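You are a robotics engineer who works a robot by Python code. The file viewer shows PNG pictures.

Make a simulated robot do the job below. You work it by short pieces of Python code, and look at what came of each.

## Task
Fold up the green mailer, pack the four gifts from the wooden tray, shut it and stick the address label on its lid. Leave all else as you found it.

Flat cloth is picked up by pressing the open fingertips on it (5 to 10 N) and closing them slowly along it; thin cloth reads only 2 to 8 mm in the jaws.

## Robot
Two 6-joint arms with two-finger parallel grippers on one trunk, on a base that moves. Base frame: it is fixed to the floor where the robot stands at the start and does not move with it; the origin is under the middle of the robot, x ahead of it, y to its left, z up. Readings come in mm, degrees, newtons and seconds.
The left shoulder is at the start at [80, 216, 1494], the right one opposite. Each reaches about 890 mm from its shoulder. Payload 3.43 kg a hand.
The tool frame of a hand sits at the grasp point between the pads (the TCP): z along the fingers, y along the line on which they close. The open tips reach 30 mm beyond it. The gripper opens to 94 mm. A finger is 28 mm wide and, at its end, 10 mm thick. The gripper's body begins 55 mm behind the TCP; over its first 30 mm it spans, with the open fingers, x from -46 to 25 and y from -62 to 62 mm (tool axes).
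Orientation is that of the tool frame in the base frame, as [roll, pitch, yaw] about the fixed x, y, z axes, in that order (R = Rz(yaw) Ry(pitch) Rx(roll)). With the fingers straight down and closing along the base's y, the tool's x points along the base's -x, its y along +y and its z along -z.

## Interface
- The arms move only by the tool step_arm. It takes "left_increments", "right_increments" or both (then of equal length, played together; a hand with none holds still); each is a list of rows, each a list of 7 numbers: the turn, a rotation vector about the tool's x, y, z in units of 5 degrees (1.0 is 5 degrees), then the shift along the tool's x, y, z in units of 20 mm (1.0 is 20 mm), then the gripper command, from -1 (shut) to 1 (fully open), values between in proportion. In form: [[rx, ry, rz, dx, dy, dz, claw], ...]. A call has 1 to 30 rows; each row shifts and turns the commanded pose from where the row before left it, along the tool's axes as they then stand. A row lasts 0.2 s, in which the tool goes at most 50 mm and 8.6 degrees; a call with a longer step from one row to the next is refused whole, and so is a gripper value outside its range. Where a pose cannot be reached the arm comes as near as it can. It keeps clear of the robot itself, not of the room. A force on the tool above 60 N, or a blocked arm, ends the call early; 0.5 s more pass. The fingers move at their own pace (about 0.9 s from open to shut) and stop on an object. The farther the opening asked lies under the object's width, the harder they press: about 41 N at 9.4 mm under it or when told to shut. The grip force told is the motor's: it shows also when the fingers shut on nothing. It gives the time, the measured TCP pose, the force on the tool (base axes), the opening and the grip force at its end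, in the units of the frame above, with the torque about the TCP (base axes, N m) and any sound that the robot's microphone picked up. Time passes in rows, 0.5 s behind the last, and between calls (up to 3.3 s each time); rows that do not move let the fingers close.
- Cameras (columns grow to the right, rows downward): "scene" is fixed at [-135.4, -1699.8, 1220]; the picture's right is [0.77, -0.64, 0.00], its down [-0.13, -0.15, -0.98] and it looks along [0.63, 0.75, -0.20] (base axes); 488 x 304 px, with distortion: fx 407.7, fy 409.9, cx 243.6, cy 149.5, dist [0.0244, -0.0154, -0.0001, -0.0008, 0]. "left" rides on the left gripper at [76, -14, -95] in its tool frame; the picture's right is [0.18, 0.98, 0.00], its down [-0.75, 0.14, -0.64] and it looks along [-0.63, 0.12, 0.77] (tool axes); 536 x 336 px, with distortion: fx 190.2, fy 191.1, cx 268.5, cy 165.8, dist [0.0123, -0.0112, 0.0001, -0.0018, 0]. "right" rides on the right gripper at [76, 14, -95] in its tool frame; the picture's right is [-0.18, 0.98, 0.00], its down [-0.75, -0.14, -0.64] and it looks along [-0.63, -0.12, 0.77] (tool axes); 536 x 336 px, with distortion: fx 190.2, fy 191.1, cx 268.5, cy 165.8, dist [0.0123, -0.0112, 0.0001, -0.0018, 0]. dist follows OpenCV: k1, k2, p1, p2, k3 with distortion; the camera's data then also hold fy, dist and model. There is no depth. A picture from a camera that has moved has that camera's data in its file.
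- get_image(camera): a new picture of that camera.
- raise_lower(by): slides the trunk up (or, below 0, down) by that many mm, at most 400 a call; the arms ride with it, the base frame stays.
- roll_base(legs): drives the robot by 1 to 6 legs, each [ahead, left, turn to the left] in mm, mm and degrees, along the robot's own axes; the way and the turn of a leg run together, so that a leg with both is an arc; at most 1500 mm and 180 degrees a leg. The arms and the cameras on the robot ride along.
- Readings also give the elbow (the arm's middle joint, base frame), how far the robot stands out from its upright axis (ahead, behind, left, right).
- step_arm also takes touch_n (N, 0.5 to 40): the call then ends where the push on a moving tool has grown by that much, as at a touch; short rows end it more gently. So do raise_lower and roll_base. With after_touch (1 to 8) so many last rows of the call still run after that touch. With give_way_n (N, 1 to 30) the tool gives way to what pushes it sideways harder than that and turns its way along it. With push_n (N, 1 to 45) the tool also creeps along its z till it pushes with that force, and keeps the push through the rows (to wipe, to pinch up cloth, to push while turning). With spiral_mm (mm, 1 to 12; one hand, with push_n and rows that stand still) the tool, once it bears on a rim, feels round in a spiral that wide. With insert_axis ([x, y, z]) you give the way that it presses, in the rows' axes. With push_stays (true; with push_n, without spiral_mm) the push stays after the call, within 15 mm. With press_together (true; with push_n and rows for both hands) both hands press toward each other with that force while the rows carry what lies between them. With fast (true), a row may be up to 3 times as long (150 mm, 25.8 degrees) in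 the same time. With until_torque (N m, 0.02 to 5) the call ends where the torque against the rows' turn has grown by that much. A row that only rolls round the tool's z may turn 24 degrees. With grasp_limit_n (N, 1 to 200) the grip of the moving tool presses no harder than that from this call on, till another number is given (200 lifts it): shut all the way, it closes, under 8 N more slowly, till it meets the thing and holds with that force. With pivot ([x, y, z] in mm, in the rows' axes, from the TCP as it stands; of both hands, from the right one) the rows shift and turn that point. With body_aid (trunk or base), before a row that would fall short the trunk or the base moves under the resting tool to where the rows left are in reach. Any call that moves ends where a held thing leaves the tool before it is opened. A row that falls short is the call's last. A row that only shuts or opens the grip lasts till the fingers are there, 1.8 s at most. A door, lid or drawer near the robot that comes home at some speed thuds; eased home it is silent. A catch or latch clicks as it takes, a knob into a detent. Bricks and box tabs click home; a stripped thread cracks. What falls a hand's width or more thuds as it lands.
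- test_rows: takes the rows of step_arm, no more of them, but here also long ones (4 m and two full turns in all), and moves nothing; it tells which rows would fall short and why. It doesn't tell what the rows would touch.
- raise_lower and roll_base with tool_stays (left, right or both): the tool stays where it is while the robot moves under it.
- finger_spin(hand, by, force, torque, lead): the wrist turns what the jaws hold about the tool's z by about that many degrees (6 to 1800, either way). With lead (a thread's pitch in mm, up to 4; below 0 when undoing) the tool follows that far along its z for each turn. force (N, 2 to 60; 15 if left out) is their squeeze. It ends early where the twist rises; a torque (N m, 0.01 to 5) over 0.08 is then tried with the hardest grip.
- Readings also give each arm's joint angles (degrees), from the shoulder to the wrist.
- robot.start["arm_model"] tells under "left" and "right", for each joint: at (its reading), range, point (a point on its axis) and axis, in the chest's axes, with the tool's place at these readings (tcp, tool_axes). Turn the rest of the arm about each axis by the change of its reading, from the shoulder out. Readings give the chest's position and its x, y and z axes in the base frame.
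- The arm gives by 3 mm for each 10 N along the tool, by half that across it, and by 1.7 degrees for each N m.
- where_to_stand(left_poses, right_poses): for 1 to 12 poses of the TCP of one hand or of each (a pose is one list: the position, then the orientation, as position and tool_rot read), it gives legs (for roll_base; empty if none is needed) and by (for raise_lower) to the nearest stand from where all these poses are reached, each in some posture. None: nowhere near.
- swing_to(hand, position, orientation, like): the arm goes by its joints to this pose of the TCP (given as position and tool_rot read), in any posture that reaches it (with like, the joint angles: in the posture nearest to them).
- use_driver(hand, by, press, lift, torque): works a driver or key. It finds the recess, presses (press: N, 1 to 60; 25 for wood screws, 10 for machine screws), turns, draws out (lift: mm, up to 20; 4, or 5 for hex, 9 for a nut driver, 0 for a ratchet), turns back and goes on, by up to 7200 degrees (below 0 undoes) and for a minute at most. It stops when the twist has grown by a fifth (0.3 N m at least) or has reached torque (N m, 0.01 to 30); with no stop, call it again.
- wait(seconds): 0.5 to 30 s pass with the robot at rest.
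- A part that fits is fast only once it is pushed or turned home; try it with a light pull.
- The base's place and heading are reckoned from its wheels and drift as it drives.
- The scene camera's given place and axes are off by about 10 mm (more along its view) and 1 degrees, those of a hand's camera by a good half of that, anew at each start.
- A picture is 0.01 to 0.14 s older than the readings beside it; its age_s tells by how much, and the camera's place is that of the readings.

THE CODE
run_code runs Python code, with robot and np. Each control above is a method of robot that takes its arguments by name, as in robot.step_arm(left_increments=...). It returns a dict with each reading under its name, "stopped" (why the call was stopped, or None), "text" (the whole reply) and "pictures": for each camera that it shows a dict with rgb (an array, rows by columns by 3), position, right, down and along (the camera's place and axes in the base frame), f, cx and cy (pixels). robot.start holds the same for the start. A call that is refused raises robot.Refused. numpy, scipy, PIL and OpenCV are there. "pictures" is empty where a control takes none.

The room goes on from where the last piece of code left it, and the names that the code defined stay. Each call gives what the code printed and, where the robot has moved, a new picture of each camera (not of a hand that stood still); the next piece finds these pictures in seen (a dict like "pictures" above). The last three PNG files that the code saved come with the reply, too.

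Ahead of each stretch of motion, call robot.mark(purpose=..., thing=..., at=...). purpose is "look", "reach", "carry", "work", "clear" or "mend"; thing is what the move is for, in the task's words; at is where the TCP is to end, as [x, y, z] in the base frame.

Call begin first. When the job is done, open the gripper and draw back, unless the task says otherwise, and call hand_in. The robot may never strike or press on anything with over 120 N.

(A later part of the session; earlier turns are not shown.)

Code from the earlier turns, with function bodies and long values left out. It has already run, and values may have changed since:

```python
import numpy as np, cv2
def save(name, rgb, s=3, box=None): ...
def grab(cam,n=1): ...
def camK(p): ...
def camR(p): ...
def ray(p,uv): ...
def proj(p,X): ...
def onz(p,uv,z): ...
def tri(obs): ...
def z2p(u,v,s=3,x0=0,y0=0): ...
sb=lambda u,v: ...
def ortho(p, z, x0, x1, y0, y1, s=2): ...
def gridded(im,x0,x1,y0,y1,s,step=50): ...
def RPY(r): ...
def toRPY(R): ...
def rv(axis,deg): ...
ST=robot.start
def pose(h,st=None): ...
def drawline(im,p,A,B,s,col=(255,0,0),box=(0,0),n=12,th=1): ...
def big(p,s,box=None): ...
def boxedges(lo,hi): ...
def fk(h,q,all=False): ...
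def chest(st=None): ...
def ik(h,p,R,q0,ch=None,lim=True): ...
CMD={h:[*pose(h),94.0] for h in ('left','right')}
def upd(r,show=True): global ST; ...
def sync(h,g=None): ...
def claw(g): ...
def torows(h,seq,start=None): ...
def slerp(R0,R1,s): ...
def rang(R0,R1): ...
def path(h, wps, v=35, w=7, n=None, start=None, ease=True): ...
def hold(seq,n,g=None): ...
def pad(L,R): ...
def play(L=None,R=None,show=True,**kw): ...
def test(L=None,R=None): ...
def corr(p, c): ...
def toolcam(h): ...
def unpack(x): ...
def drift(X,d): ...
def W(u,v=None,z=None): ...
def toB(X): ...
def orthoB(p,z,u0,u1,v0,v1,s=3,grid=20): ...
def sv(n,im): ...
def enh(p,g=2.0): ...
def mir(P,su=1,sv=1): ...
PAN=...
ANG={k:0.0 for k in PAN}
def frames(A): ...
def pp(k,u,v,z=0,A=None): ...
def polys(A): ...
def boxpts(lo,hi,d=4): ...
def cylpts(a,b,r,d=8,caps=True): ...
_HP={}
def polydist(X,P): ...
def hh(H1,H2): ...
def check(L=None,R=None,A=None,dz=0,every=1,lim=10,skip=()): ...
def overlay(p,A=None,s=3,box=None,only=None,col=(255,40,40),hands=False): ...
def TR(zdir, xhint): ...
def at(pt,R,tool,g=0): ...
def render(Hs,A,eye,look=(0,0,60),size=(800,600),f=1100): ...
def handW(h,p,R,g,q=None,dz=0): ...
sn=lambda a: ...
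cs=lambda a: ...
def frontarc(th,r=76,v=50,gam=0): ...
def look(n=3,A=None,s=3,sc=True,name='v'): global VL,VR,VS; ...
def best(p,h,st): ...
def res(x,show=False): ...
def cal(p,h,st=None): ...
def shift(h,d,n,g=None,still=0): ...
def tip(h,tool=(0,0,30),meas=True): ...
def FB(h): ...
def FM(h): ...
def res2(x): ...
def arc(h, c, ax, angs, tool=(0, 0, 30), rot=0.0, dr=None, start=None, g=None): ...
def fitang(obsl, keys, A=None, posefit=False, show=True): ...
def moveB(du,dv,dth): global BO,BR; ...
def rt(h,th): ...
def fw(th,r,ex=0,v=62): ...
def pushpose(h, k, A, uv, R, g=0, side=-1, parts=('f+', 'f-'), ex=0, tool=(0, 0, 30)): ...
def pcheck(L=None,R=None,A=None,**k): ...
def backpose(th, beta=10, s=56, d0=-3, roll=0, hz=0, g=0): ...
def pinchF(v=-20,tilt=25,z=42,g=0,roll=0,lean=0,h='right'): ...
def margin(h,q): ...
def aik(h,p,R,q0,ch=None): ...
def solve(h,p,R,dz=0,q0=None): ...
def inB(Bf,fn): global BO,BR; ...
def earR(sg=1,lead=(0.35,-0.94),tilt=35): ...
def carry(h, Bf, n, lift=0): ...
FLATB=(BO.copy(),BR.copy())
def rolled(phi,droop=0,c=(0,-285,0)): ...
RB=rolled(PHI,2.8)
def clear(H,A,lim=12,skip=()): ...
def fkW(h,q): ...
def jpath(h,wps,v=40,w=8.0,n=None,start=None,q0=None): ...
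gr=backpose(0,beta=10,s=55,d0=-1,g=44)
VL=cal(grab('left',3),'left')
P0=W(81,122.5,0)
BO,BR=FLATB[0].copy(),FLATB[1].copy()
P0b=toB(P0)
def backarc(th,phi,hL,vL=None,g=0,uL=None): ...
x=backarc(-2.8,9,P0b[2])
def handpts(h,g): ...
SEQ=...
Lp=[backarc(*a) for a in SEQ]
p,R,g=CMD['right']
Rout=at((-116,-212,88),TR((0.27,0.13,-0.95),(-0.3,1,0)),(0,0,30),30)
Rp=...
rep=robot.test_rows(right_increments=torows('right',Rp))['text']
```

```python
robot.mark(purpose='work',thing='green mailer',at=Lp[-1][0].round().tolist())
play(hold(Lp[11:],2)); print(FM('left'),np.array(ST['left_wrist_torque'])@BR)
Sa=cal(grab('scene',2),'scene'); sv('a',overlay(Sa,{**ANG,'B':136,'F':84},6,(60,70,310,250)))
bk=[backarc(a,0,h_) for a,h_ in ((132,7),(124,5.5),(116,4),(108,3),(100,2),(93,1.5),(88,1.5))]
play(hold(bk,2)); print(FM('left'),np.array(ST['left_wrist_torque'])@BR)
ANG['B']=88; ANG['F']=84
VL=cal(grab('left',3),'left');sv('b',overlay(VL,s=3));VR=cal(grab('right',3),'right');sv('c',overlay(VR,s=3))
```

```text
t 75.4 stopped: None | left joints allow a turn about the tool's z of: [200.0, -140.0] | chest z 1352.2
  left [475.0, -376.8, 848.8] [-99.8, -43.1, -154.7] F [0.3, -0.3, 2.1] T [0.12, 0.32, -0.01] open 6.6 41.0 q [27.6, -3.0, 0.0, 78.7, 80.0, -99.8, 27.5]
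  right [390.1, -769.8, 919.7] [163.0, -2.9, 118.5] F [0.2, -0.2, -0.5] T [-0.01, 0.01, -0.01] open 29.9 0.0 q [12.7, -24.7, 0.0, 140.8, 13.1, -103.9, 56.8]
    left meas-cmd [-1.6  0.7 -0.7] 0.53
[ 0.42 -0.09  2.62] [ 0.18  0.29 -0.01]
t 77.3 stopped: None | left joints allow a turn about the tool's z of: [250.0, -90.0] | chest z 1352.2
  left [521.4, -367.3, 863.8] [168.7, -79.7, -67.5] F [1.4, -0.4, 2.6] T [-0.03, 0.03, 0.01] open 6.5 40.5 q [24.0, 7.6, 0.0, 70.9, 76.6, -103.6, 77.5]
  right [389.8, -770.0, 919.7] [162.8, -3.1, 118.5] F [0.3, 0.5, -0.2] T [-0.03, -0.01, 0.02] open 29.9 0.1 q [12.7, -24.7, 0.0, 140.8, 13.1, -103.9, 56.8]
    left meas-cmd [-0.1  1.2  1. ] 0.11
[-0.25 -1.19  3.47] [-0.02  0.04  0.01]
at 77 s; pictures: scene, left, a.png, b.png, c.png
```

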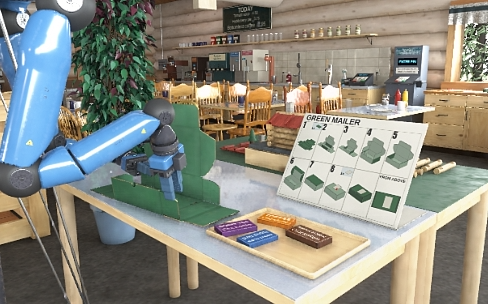

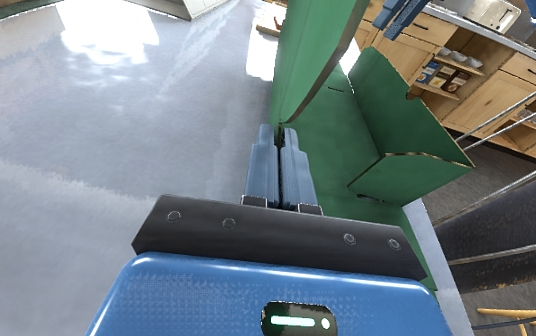

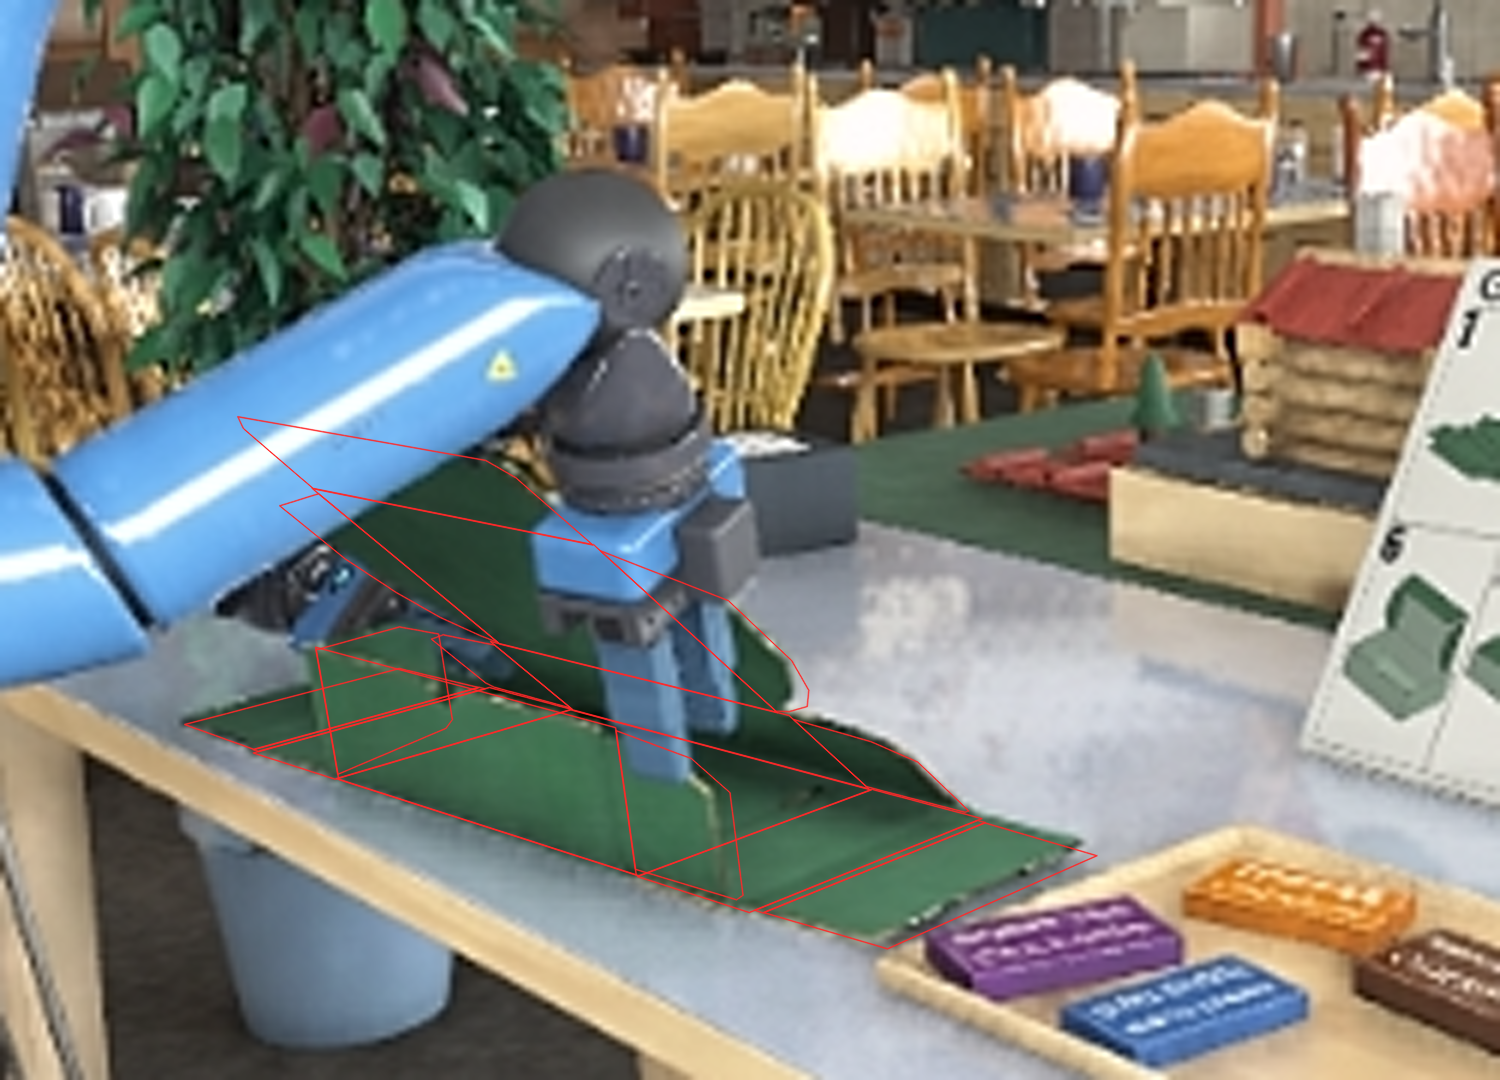

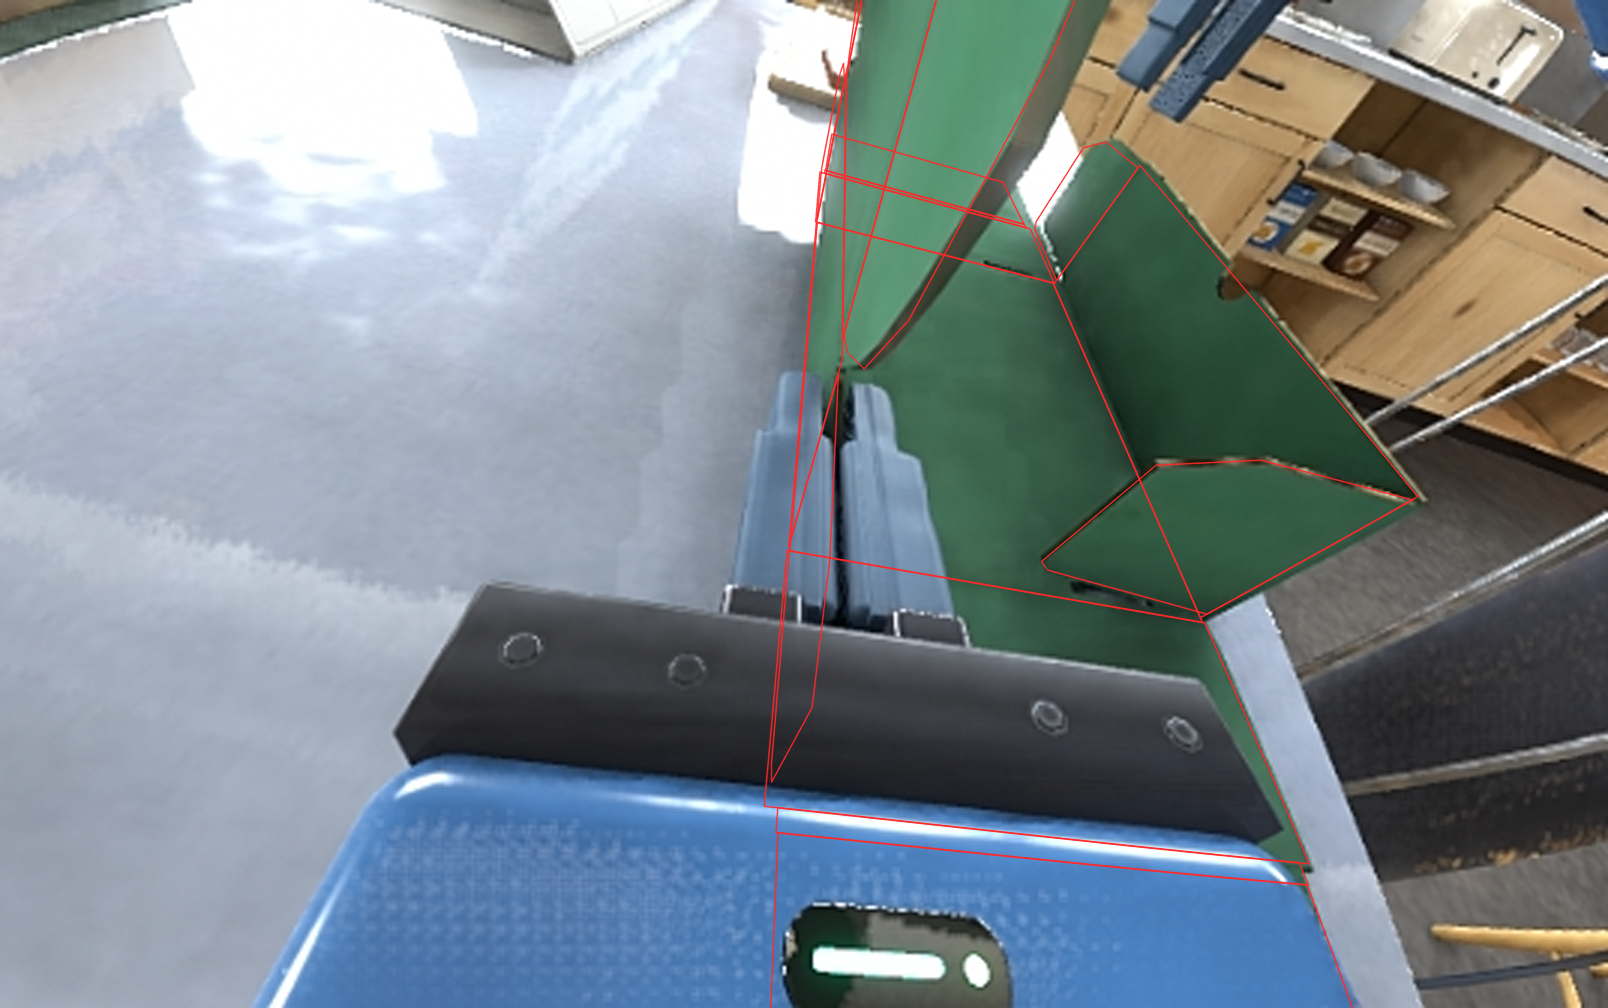

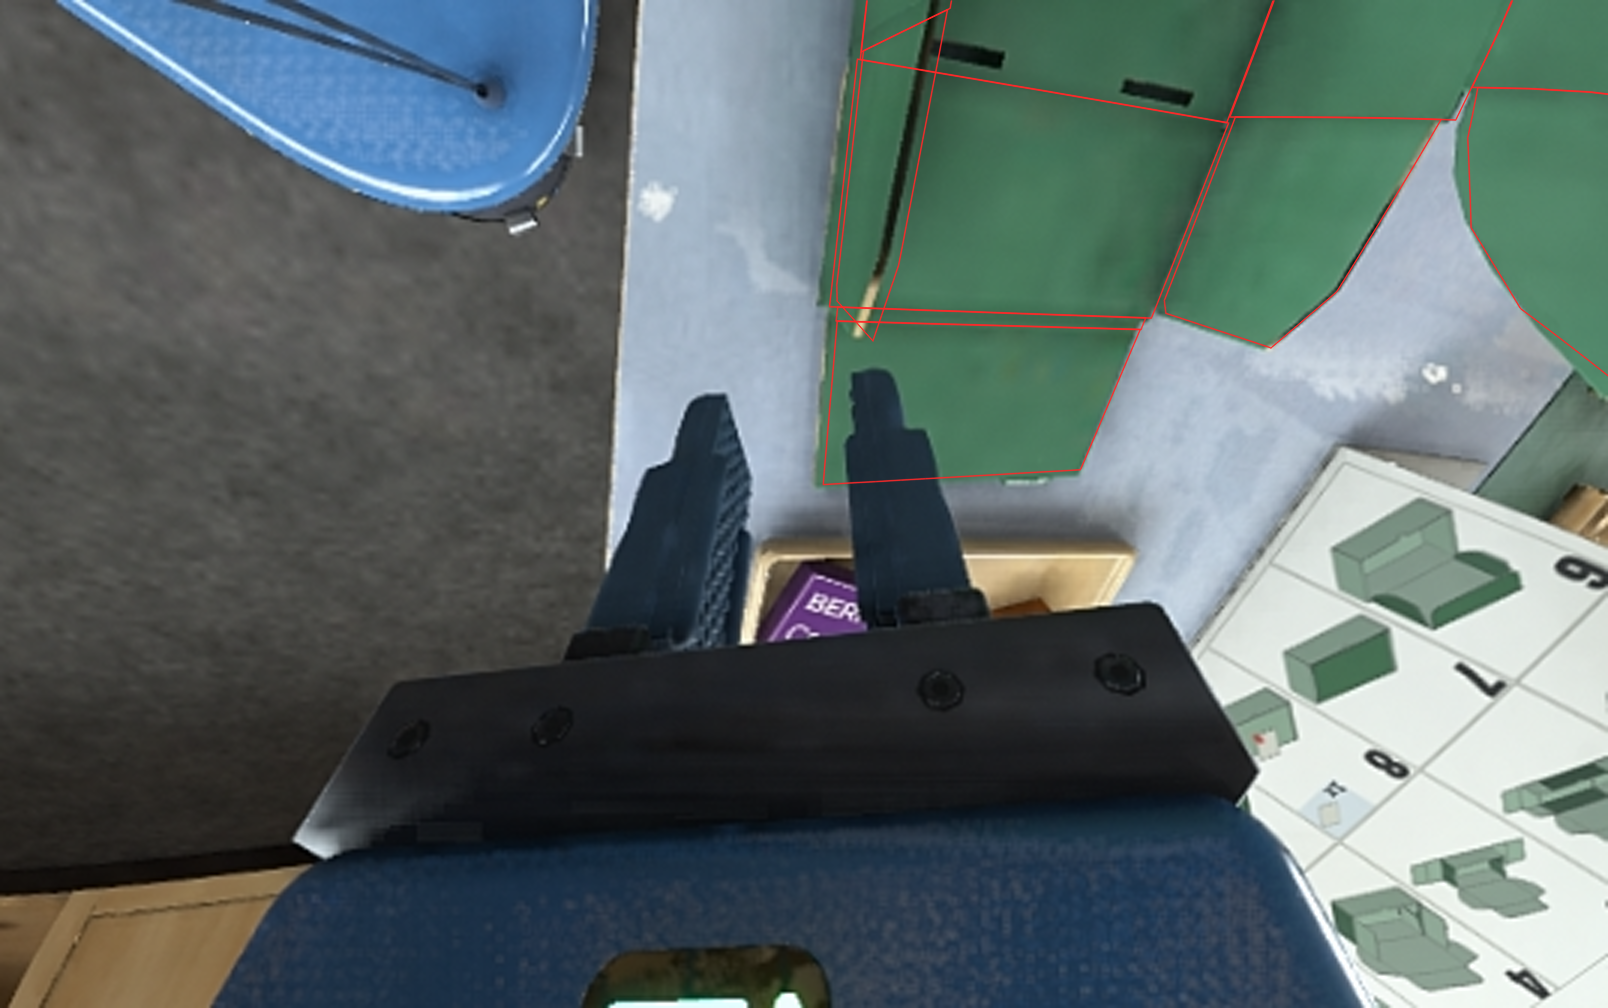

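```python
moveB(-1.0,0.5,0); ANG['F']=83
Rg=pinchF(v=-58,z=40,lean=-5,g=36)
up=(Rg[0]-Rg[1][:,2]*52,Rg[1],36)
Rp=jpath('right',[up,Rg],n=11,v=30)
Rp=Rp+[(Rg[0],Rg[1],12)]+[(Rg[0],Rg[1],0)]*3
check(None,Rp,every=2,lim=12,skip=('eBL','B','lid','dL')); test(None,Rp)
```

```text
0  r q[11, -24, 141, 14, -104, 60] {} hh 341.9
2  r q[6, -21, 139, 19, -107, 74] {} hh 309.3
4  r q[0, -17, 137, 23, -109, 88] {} hh 272.4
6  r q[-6, -15, 133, 26, -109, 98] {} hh 238.7
8  r q[-11, -15, 128, 26, -106, 99] {} hh 219.0
10  r q[-13, -16, 124, 25, -99, 99] {} hh 210.9
12  r q[-13, -16, 124, 25, -99, 99] {'f+:F': 0.1, 'f-:F': -1.0} hh 222.6
14  l q {} r q[-13, -16, 124, 25, -99, 99] {'f+:F': 0.1, 'f-:F': -1.0} hh 222.6
every row is in reach
at 77 s; pictures: scene
```

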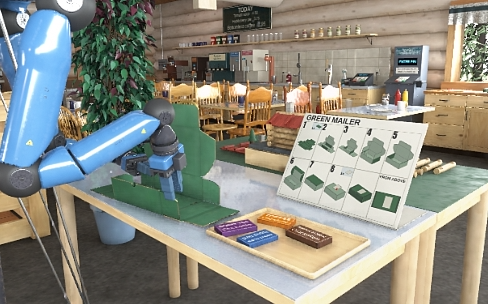

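```python
robot.mark(purpose='reach',thing='green mailer',at=Rg[0].round().tolist())
play(None,Rp)
p,R,g=CMD['left']
Lp=[(p+[0,0,0.7],R,26),(p+[0,0,0.7],R,30)]+path('left',[(p+BR@np.array([0,96,10]),R,30)],n=5,start=(p,R,30))
robot.mark(purpose='clear',thing='green mailer',at=Lp[-1][0].round().tolist())
play(Lp); print(FB('left'),FB('right'))
ANG['F']=85
look()
```

```text
t 81.2 stopped: None | right joints allow a turn about the tool's z of: [70.0, -270.0] | chest z 1352.2
  left [521.4, -367.1, 863.8] [168.9, -79.7, -67.8] F [0.3, -0.2, 3.7] T [-0.02, 0.01, 0.0] open 6.5 40.7 q [24.0, 7.5, 0.0, 71.0, 76.6, -103.6, 77.5]
  right [396.8, -621.0, 869.0] [174.6, -25.0, 103.2] F [1.0, 0.5, 0.5] T [0.01, -0.03, -0.12] open 6.9 41.1 q [-13.1, -16.5, 0.0, 123.7, 24.8, -99.2, 99.8]
    right meas-cmd [-1.5 -2.   1. ] 0.5
t 83.9 stopped: None | left joints allow a turn about the tool's z of: [240.0, -90.0] | chest z 1352.2
  left [501.8, -272.5, 872.7] [168.5, -79.8, -67.3] F [0.1, -0.4, 0.2] T [-0.02, 0.01, 0.01] open 29.9 0.2 q [36.7, 13.5, 0.0, 64.7, 72.8, -115.3, 73.8]
  right [396.8, -620.8, 868.9] [174.8, -24.9, 103.5] F [-0.1, -0.2, -1.2] T [0.06, 0.01, -0.05] open 6.9 41.0 q [-13.0, -16.5, 0.0, 123.7, 24.9, -99.3, 99.7]
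    left meas-cmd [-0.7  1.9 -0.1] 0.03
[ 0.02 -0.41  0.2 ] [-0.14 -0.18 -1.2 ]
at 84 s; pictures: scene, right, left, vl.png, vr.png, vs.png
```

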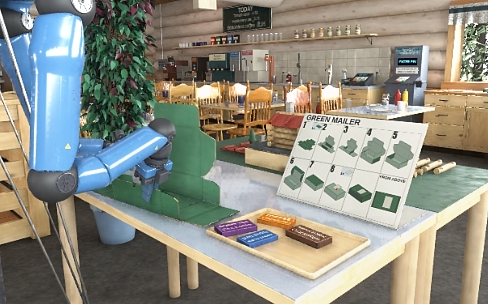

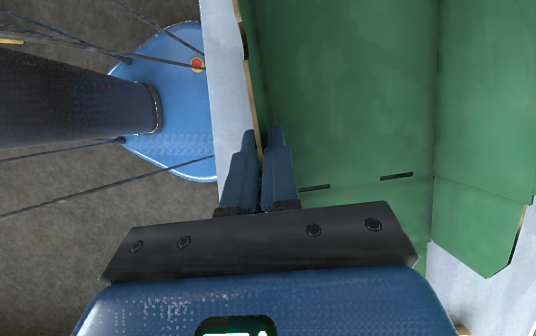

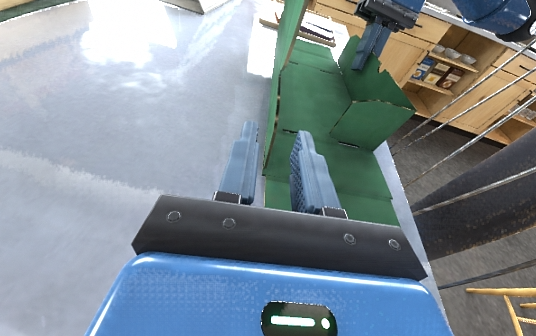

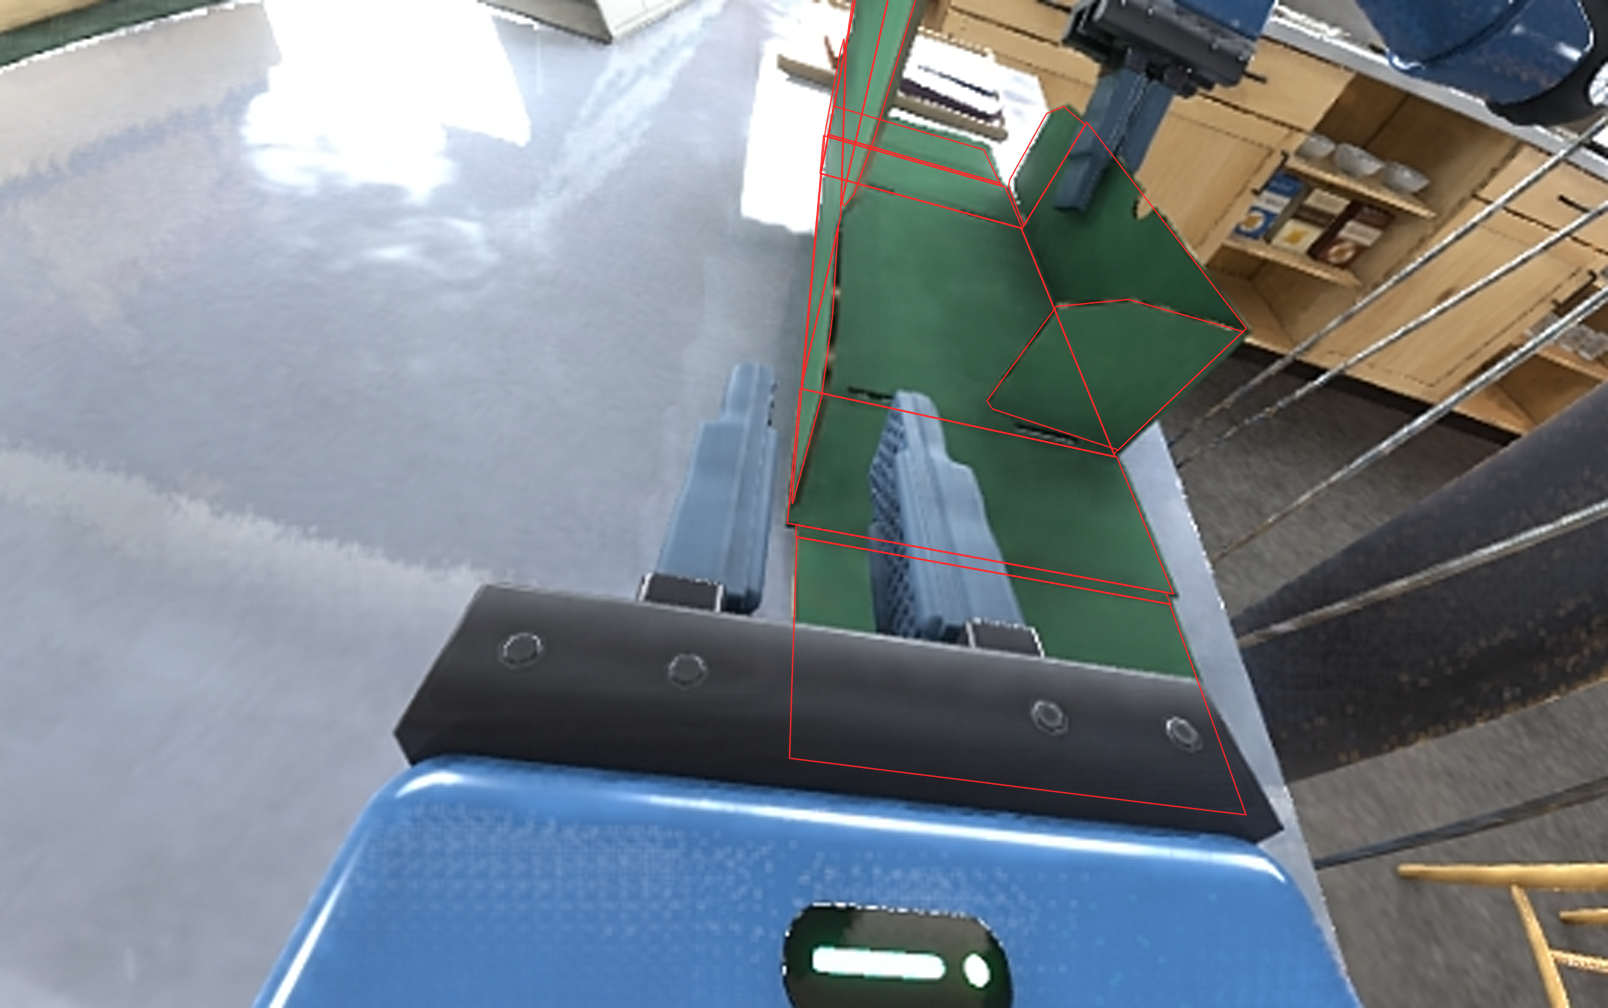

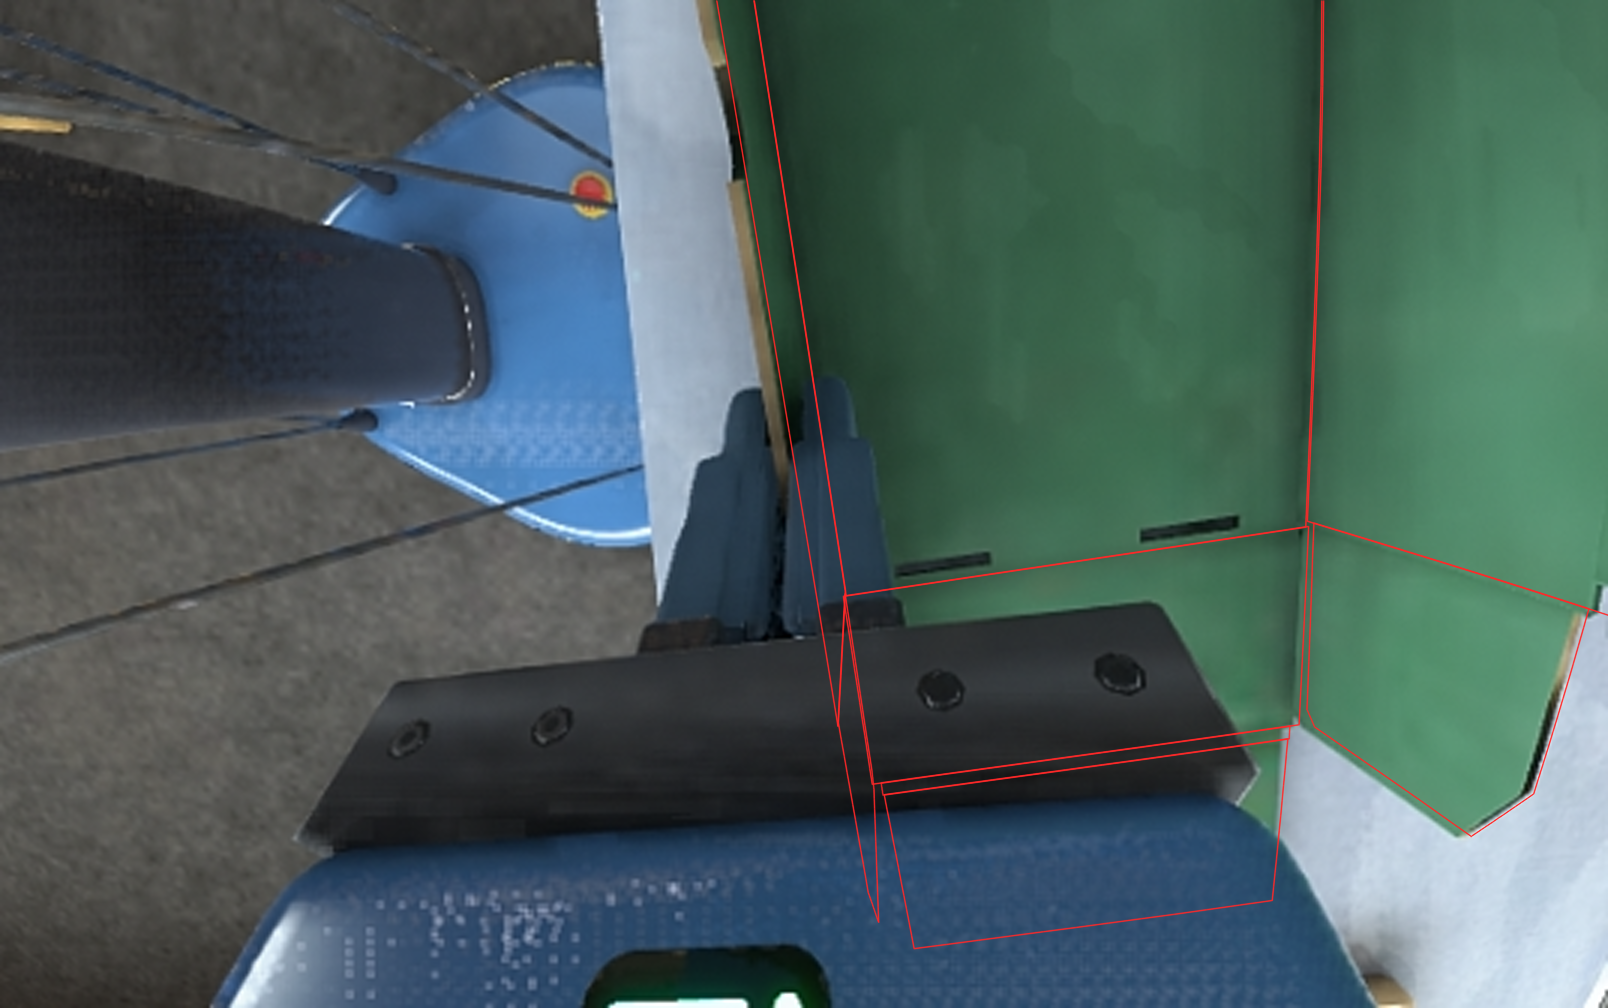

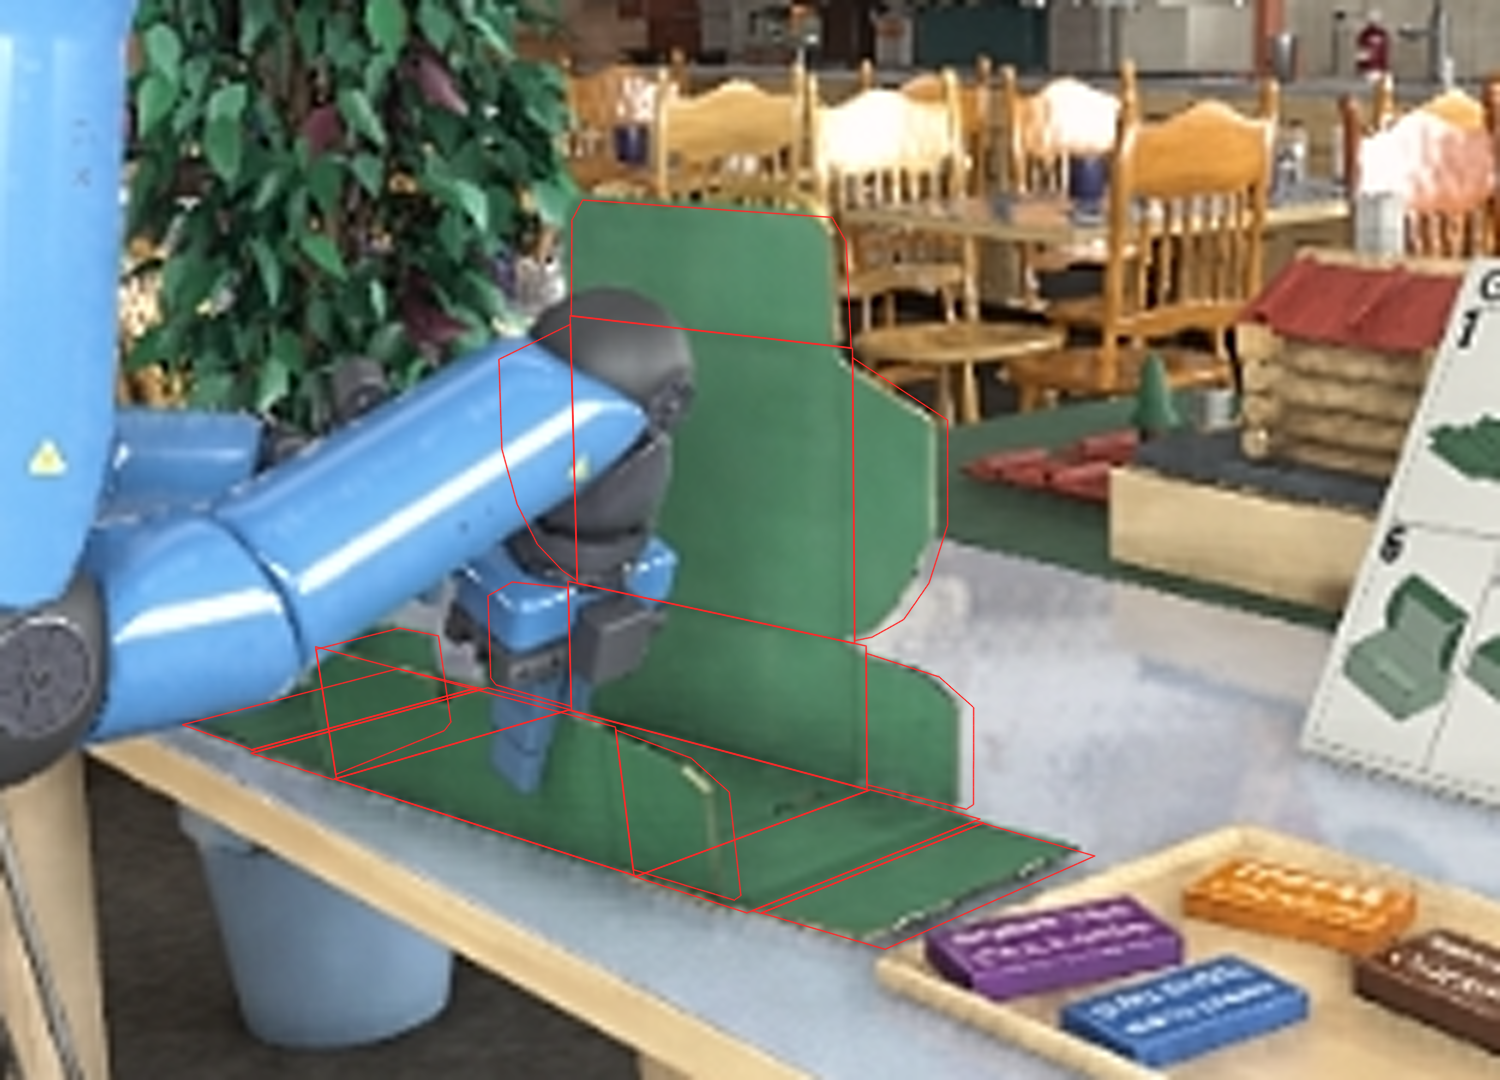

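```python
import inspect
names=['play','test','path','jpath','hold','pad','shift','arc','carry','torows','pinchF','pushpose','earR','backpose','backarc','TR','at','tip','FB','FM','W','toB','moveB','inB','rolled','frames','polys','pp','solve','aik','fk','fkW','check','pcheck','handW','clear','hh','render','grab','cal','look','overlay','fitang','z2p','proj','onz','ray','tri','orthoB','ortho','big','enh','sv','upd','sync','pose']
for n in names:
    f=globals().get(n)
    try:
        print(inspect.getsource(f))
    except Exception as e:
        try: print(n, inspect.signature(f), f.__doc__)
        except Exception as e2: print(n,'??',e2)
print(ANG, BO, np.degrees(np.arctan2(BR[1,0],BR[0,0])))
print(PAN)
```

```text
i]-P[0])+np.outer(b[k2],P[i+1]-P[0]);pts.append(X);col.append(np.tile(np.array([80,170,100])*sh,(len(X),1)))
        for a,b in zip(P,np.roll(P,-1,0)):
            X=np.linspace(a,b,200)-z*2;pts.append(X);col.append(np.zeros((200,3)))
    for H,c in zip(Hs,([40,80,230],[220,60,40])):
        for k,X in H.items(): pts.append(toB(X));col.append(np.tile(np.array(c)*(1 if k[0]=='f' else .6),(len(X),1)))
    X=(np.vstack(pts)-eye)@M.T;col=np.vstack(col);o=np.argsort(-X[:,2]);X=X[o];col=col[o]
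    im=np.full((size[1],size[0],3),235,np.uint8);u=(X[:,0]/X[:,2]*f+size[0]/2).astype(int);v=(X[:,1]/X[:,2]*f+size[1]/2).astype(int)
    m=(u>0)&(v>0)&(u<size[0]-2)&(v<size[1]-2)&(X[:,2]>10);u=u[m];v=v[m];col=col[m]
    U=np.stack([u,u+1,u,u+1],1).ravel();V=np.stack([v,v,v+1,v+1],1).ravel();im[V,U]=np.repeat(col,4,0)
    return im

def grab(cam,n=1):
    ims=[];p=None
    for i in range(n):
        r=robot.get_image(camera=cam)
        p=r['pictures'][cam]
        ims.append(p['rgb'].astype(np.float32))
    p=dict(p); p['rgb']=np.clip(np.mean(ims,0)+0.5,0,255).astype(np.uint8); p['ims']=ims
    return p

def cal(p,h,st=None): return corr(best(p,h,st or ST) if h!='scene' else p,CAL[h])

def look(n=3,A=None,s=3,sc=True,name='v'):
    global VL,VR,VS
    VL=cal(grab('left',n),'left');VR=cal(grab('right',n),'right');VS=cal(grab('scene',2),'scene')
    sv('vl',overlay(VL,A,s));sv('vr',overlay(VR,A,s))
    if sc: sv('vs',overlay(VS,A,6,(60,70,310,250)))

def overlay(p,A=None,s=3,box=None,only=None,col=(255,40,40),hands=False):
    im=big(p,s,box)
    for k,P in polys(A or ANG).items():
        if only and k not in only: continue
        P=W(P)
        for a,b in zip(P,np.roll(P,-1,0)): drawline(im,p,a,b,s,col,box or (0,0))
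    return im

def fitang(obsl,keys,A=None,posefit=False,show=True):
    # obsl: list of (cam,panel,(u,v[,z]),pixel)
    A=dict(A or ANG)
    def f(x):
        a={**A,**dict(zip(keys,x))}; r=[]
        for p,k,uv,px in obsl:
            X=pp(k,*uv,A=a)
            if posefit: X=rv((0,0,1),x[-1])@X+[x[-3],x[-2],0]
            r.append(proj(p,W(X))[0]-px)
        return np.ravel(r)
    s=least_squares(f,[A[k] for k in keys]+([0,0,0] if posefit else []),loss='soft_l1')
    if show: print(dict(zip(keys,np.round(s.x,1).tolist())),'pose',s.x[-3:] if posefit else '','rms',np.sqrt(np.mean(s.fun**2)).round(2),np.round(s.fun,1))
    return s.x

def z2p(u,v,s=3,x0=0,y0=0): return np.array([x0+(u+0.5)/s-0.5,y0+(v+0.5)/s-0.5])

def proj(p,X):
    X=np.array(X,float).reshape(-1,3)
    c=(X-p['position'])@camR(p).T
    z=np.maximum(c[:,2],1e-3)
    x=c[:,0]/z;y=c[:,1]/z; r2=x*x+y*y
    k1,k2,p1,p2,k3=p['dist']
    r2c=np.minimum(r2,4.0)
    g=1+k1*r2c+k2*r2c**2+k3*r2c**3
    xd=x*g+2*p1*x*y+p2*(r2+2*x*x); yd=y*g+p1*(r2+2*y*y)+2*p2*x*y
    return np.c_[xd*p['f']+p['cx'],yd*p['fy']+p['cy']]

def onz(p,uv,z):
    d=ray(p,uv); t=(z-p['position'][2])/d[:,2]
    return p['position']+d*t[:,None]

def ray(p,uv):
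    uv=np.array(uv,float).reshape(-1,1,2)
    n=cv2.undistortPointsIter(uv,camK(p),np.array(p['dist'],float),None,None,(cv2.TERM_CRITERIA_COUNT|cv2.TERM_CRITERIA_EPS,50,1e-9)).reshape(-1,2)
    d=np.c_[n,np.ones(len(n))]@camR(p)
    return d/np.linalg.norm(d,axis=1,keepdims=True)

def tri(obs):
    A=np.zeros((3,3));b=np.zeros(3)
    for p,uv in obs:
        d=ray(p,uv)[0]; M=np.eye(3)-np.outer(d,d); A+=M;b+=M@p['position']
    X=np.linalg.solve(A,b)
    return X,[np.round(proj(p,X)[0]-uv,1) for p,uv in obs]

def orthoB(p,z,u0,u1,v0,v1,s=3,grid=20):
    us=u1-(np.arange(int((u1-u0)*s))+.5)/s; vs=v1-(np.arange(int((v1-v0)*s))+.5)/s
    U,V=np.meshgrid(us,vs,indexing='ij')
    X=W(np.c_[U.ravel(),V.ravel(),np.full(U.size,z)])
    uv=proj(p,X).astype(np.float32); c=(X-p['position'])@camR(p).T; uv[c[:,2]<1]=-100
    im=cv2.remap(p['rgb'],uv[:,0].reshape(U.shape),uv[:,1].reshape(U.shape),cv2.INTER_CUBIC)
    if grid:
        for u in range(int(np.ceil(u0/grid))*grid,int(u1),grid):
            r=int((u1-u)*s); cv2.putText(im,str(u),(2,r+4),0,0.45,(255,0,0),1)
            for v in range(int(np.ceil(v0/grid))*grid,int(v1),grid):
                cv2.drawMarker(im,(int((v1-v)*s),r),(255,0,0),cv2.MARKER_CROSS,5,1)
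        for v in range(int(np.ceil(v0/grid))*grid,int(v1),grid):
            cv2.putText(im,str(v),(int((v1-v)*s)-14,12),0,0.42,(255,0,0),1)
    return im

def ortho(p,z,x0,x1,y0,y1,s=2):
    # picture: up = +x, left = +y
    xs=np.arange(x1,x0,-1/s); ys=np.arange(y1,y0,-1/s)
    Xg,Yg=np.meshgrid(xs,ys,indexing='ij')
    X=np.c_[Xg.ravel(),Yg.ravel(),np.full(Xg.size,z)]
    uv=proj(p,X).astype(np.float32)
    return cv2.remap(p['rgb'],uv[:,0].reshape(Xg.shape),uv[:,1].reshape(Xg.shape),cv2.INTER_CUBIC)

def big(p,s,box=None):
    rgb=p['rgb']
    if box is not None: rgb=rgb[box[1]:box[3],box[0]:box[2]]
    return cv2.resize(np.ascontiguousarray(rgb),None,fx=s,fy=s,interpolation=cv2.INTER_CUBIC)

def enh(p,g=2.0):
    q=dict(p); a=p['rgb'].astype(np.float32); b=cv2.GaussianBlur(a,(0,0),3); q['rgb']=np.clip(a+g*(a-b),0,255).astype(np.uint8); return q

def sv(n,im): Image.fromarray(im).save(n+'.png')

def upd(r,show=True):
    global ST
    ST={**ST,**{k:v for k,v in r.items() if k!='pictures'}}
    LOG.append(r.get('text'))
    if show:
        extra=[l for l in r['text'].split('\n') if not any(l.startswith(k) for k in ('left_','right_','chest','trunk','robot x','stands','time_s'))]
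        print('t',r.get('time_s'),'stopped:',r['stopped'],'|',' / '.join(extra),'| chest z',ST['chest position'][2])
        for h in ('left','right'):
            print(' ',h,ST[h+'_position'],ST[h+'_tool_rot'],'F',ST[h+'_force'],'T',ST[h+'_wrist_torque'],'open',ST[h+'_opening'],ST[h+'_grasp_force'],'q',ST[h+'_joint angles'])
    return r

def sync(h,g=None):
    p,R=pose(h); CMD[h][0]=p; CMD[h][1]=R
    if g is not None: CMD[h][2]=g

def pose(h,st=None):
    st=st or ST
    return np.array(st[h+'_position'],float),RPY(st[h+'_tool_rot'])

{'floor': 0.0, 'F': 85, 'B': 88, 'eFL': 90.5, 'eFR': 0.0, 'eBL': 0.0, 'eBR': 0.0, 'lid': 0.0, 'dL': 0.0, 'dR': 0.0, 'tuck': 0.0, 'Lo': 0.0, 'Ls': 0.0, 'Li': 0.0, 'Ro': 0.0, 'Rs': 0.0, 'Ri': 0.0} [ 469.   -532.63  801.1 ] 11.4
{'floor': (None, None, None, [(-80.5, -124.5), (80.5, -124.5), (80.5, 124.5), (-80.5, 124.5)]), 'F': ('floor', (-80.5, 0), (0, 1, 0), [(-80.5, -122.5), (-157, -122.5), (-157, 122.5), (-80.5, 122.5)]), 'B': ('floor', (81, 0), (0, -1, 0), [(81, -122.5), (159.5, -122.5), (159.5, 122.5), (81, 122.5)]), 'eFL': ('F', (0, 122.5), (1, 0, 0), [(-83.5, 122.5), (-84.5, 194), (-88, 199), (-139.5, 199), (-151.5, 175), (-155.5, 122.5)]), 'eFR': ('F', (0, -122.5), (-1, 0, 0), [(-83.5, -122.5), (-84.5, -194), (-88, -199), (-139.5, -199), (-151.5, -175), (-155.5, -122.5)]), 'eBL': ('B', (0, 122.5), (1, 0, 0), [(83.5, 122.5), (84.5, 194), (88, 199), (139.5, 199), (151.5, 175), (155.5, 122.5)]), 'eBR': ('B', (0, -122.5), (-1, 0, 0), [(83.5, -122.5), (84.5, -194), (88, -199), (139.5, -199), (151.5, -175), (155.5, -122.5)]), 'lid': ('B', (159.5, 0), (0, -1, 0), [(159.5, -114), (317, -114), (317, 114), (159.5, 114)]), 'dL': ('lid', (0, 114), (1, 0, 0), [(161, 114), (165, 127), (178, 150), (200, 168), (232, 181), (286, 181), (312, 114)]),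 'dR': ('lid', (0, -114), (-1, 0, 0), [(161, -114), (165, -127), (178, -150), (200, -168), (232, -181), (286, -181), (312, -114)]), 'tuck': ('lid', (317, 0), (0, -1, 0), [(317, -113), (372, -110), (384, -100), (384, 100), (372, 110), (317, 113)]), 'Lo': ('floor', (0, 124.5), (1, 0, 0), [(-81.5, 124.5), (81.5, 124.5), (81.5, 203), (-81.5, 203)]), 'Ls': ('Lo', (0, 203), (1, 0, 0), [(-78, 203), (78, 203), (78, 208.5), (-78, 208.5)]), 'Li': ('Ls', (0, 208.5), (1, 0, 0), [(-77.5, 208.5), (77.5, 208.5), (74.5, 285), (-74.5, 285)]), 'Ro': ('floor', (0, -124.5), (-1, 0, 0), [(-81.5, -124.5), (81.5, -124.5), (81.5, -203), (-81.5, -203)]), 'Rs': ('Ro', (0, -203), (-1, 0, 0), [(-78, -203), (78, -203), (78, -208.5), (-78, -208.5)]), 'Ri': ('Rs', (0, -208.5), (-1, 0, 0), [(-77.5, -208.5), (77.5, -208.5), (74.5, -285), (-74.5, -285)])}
at 84 s; pictures: none, as the robot has not moved
```

```python
look()
print(CMD)
```

```text
{'left': [array([ 502.52, -274.37,  872.77]), array([[ 0.07, -0.98,  0.19],
       [-0.16, -0.2 , -0.97],
       [ 0.98,  0.03, -0.17]]), 30], 'right': [array([ 398.32, -618.99,  868.03]), array([[-0.22,  0.98, -0.01],
       [ 0.88,  0.2 ,  0.43],
       [ 0.42,  0.09, -0.9 ]]), 0]}
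at 84 s; pictures: vl.png, vr.png, vs.png
```

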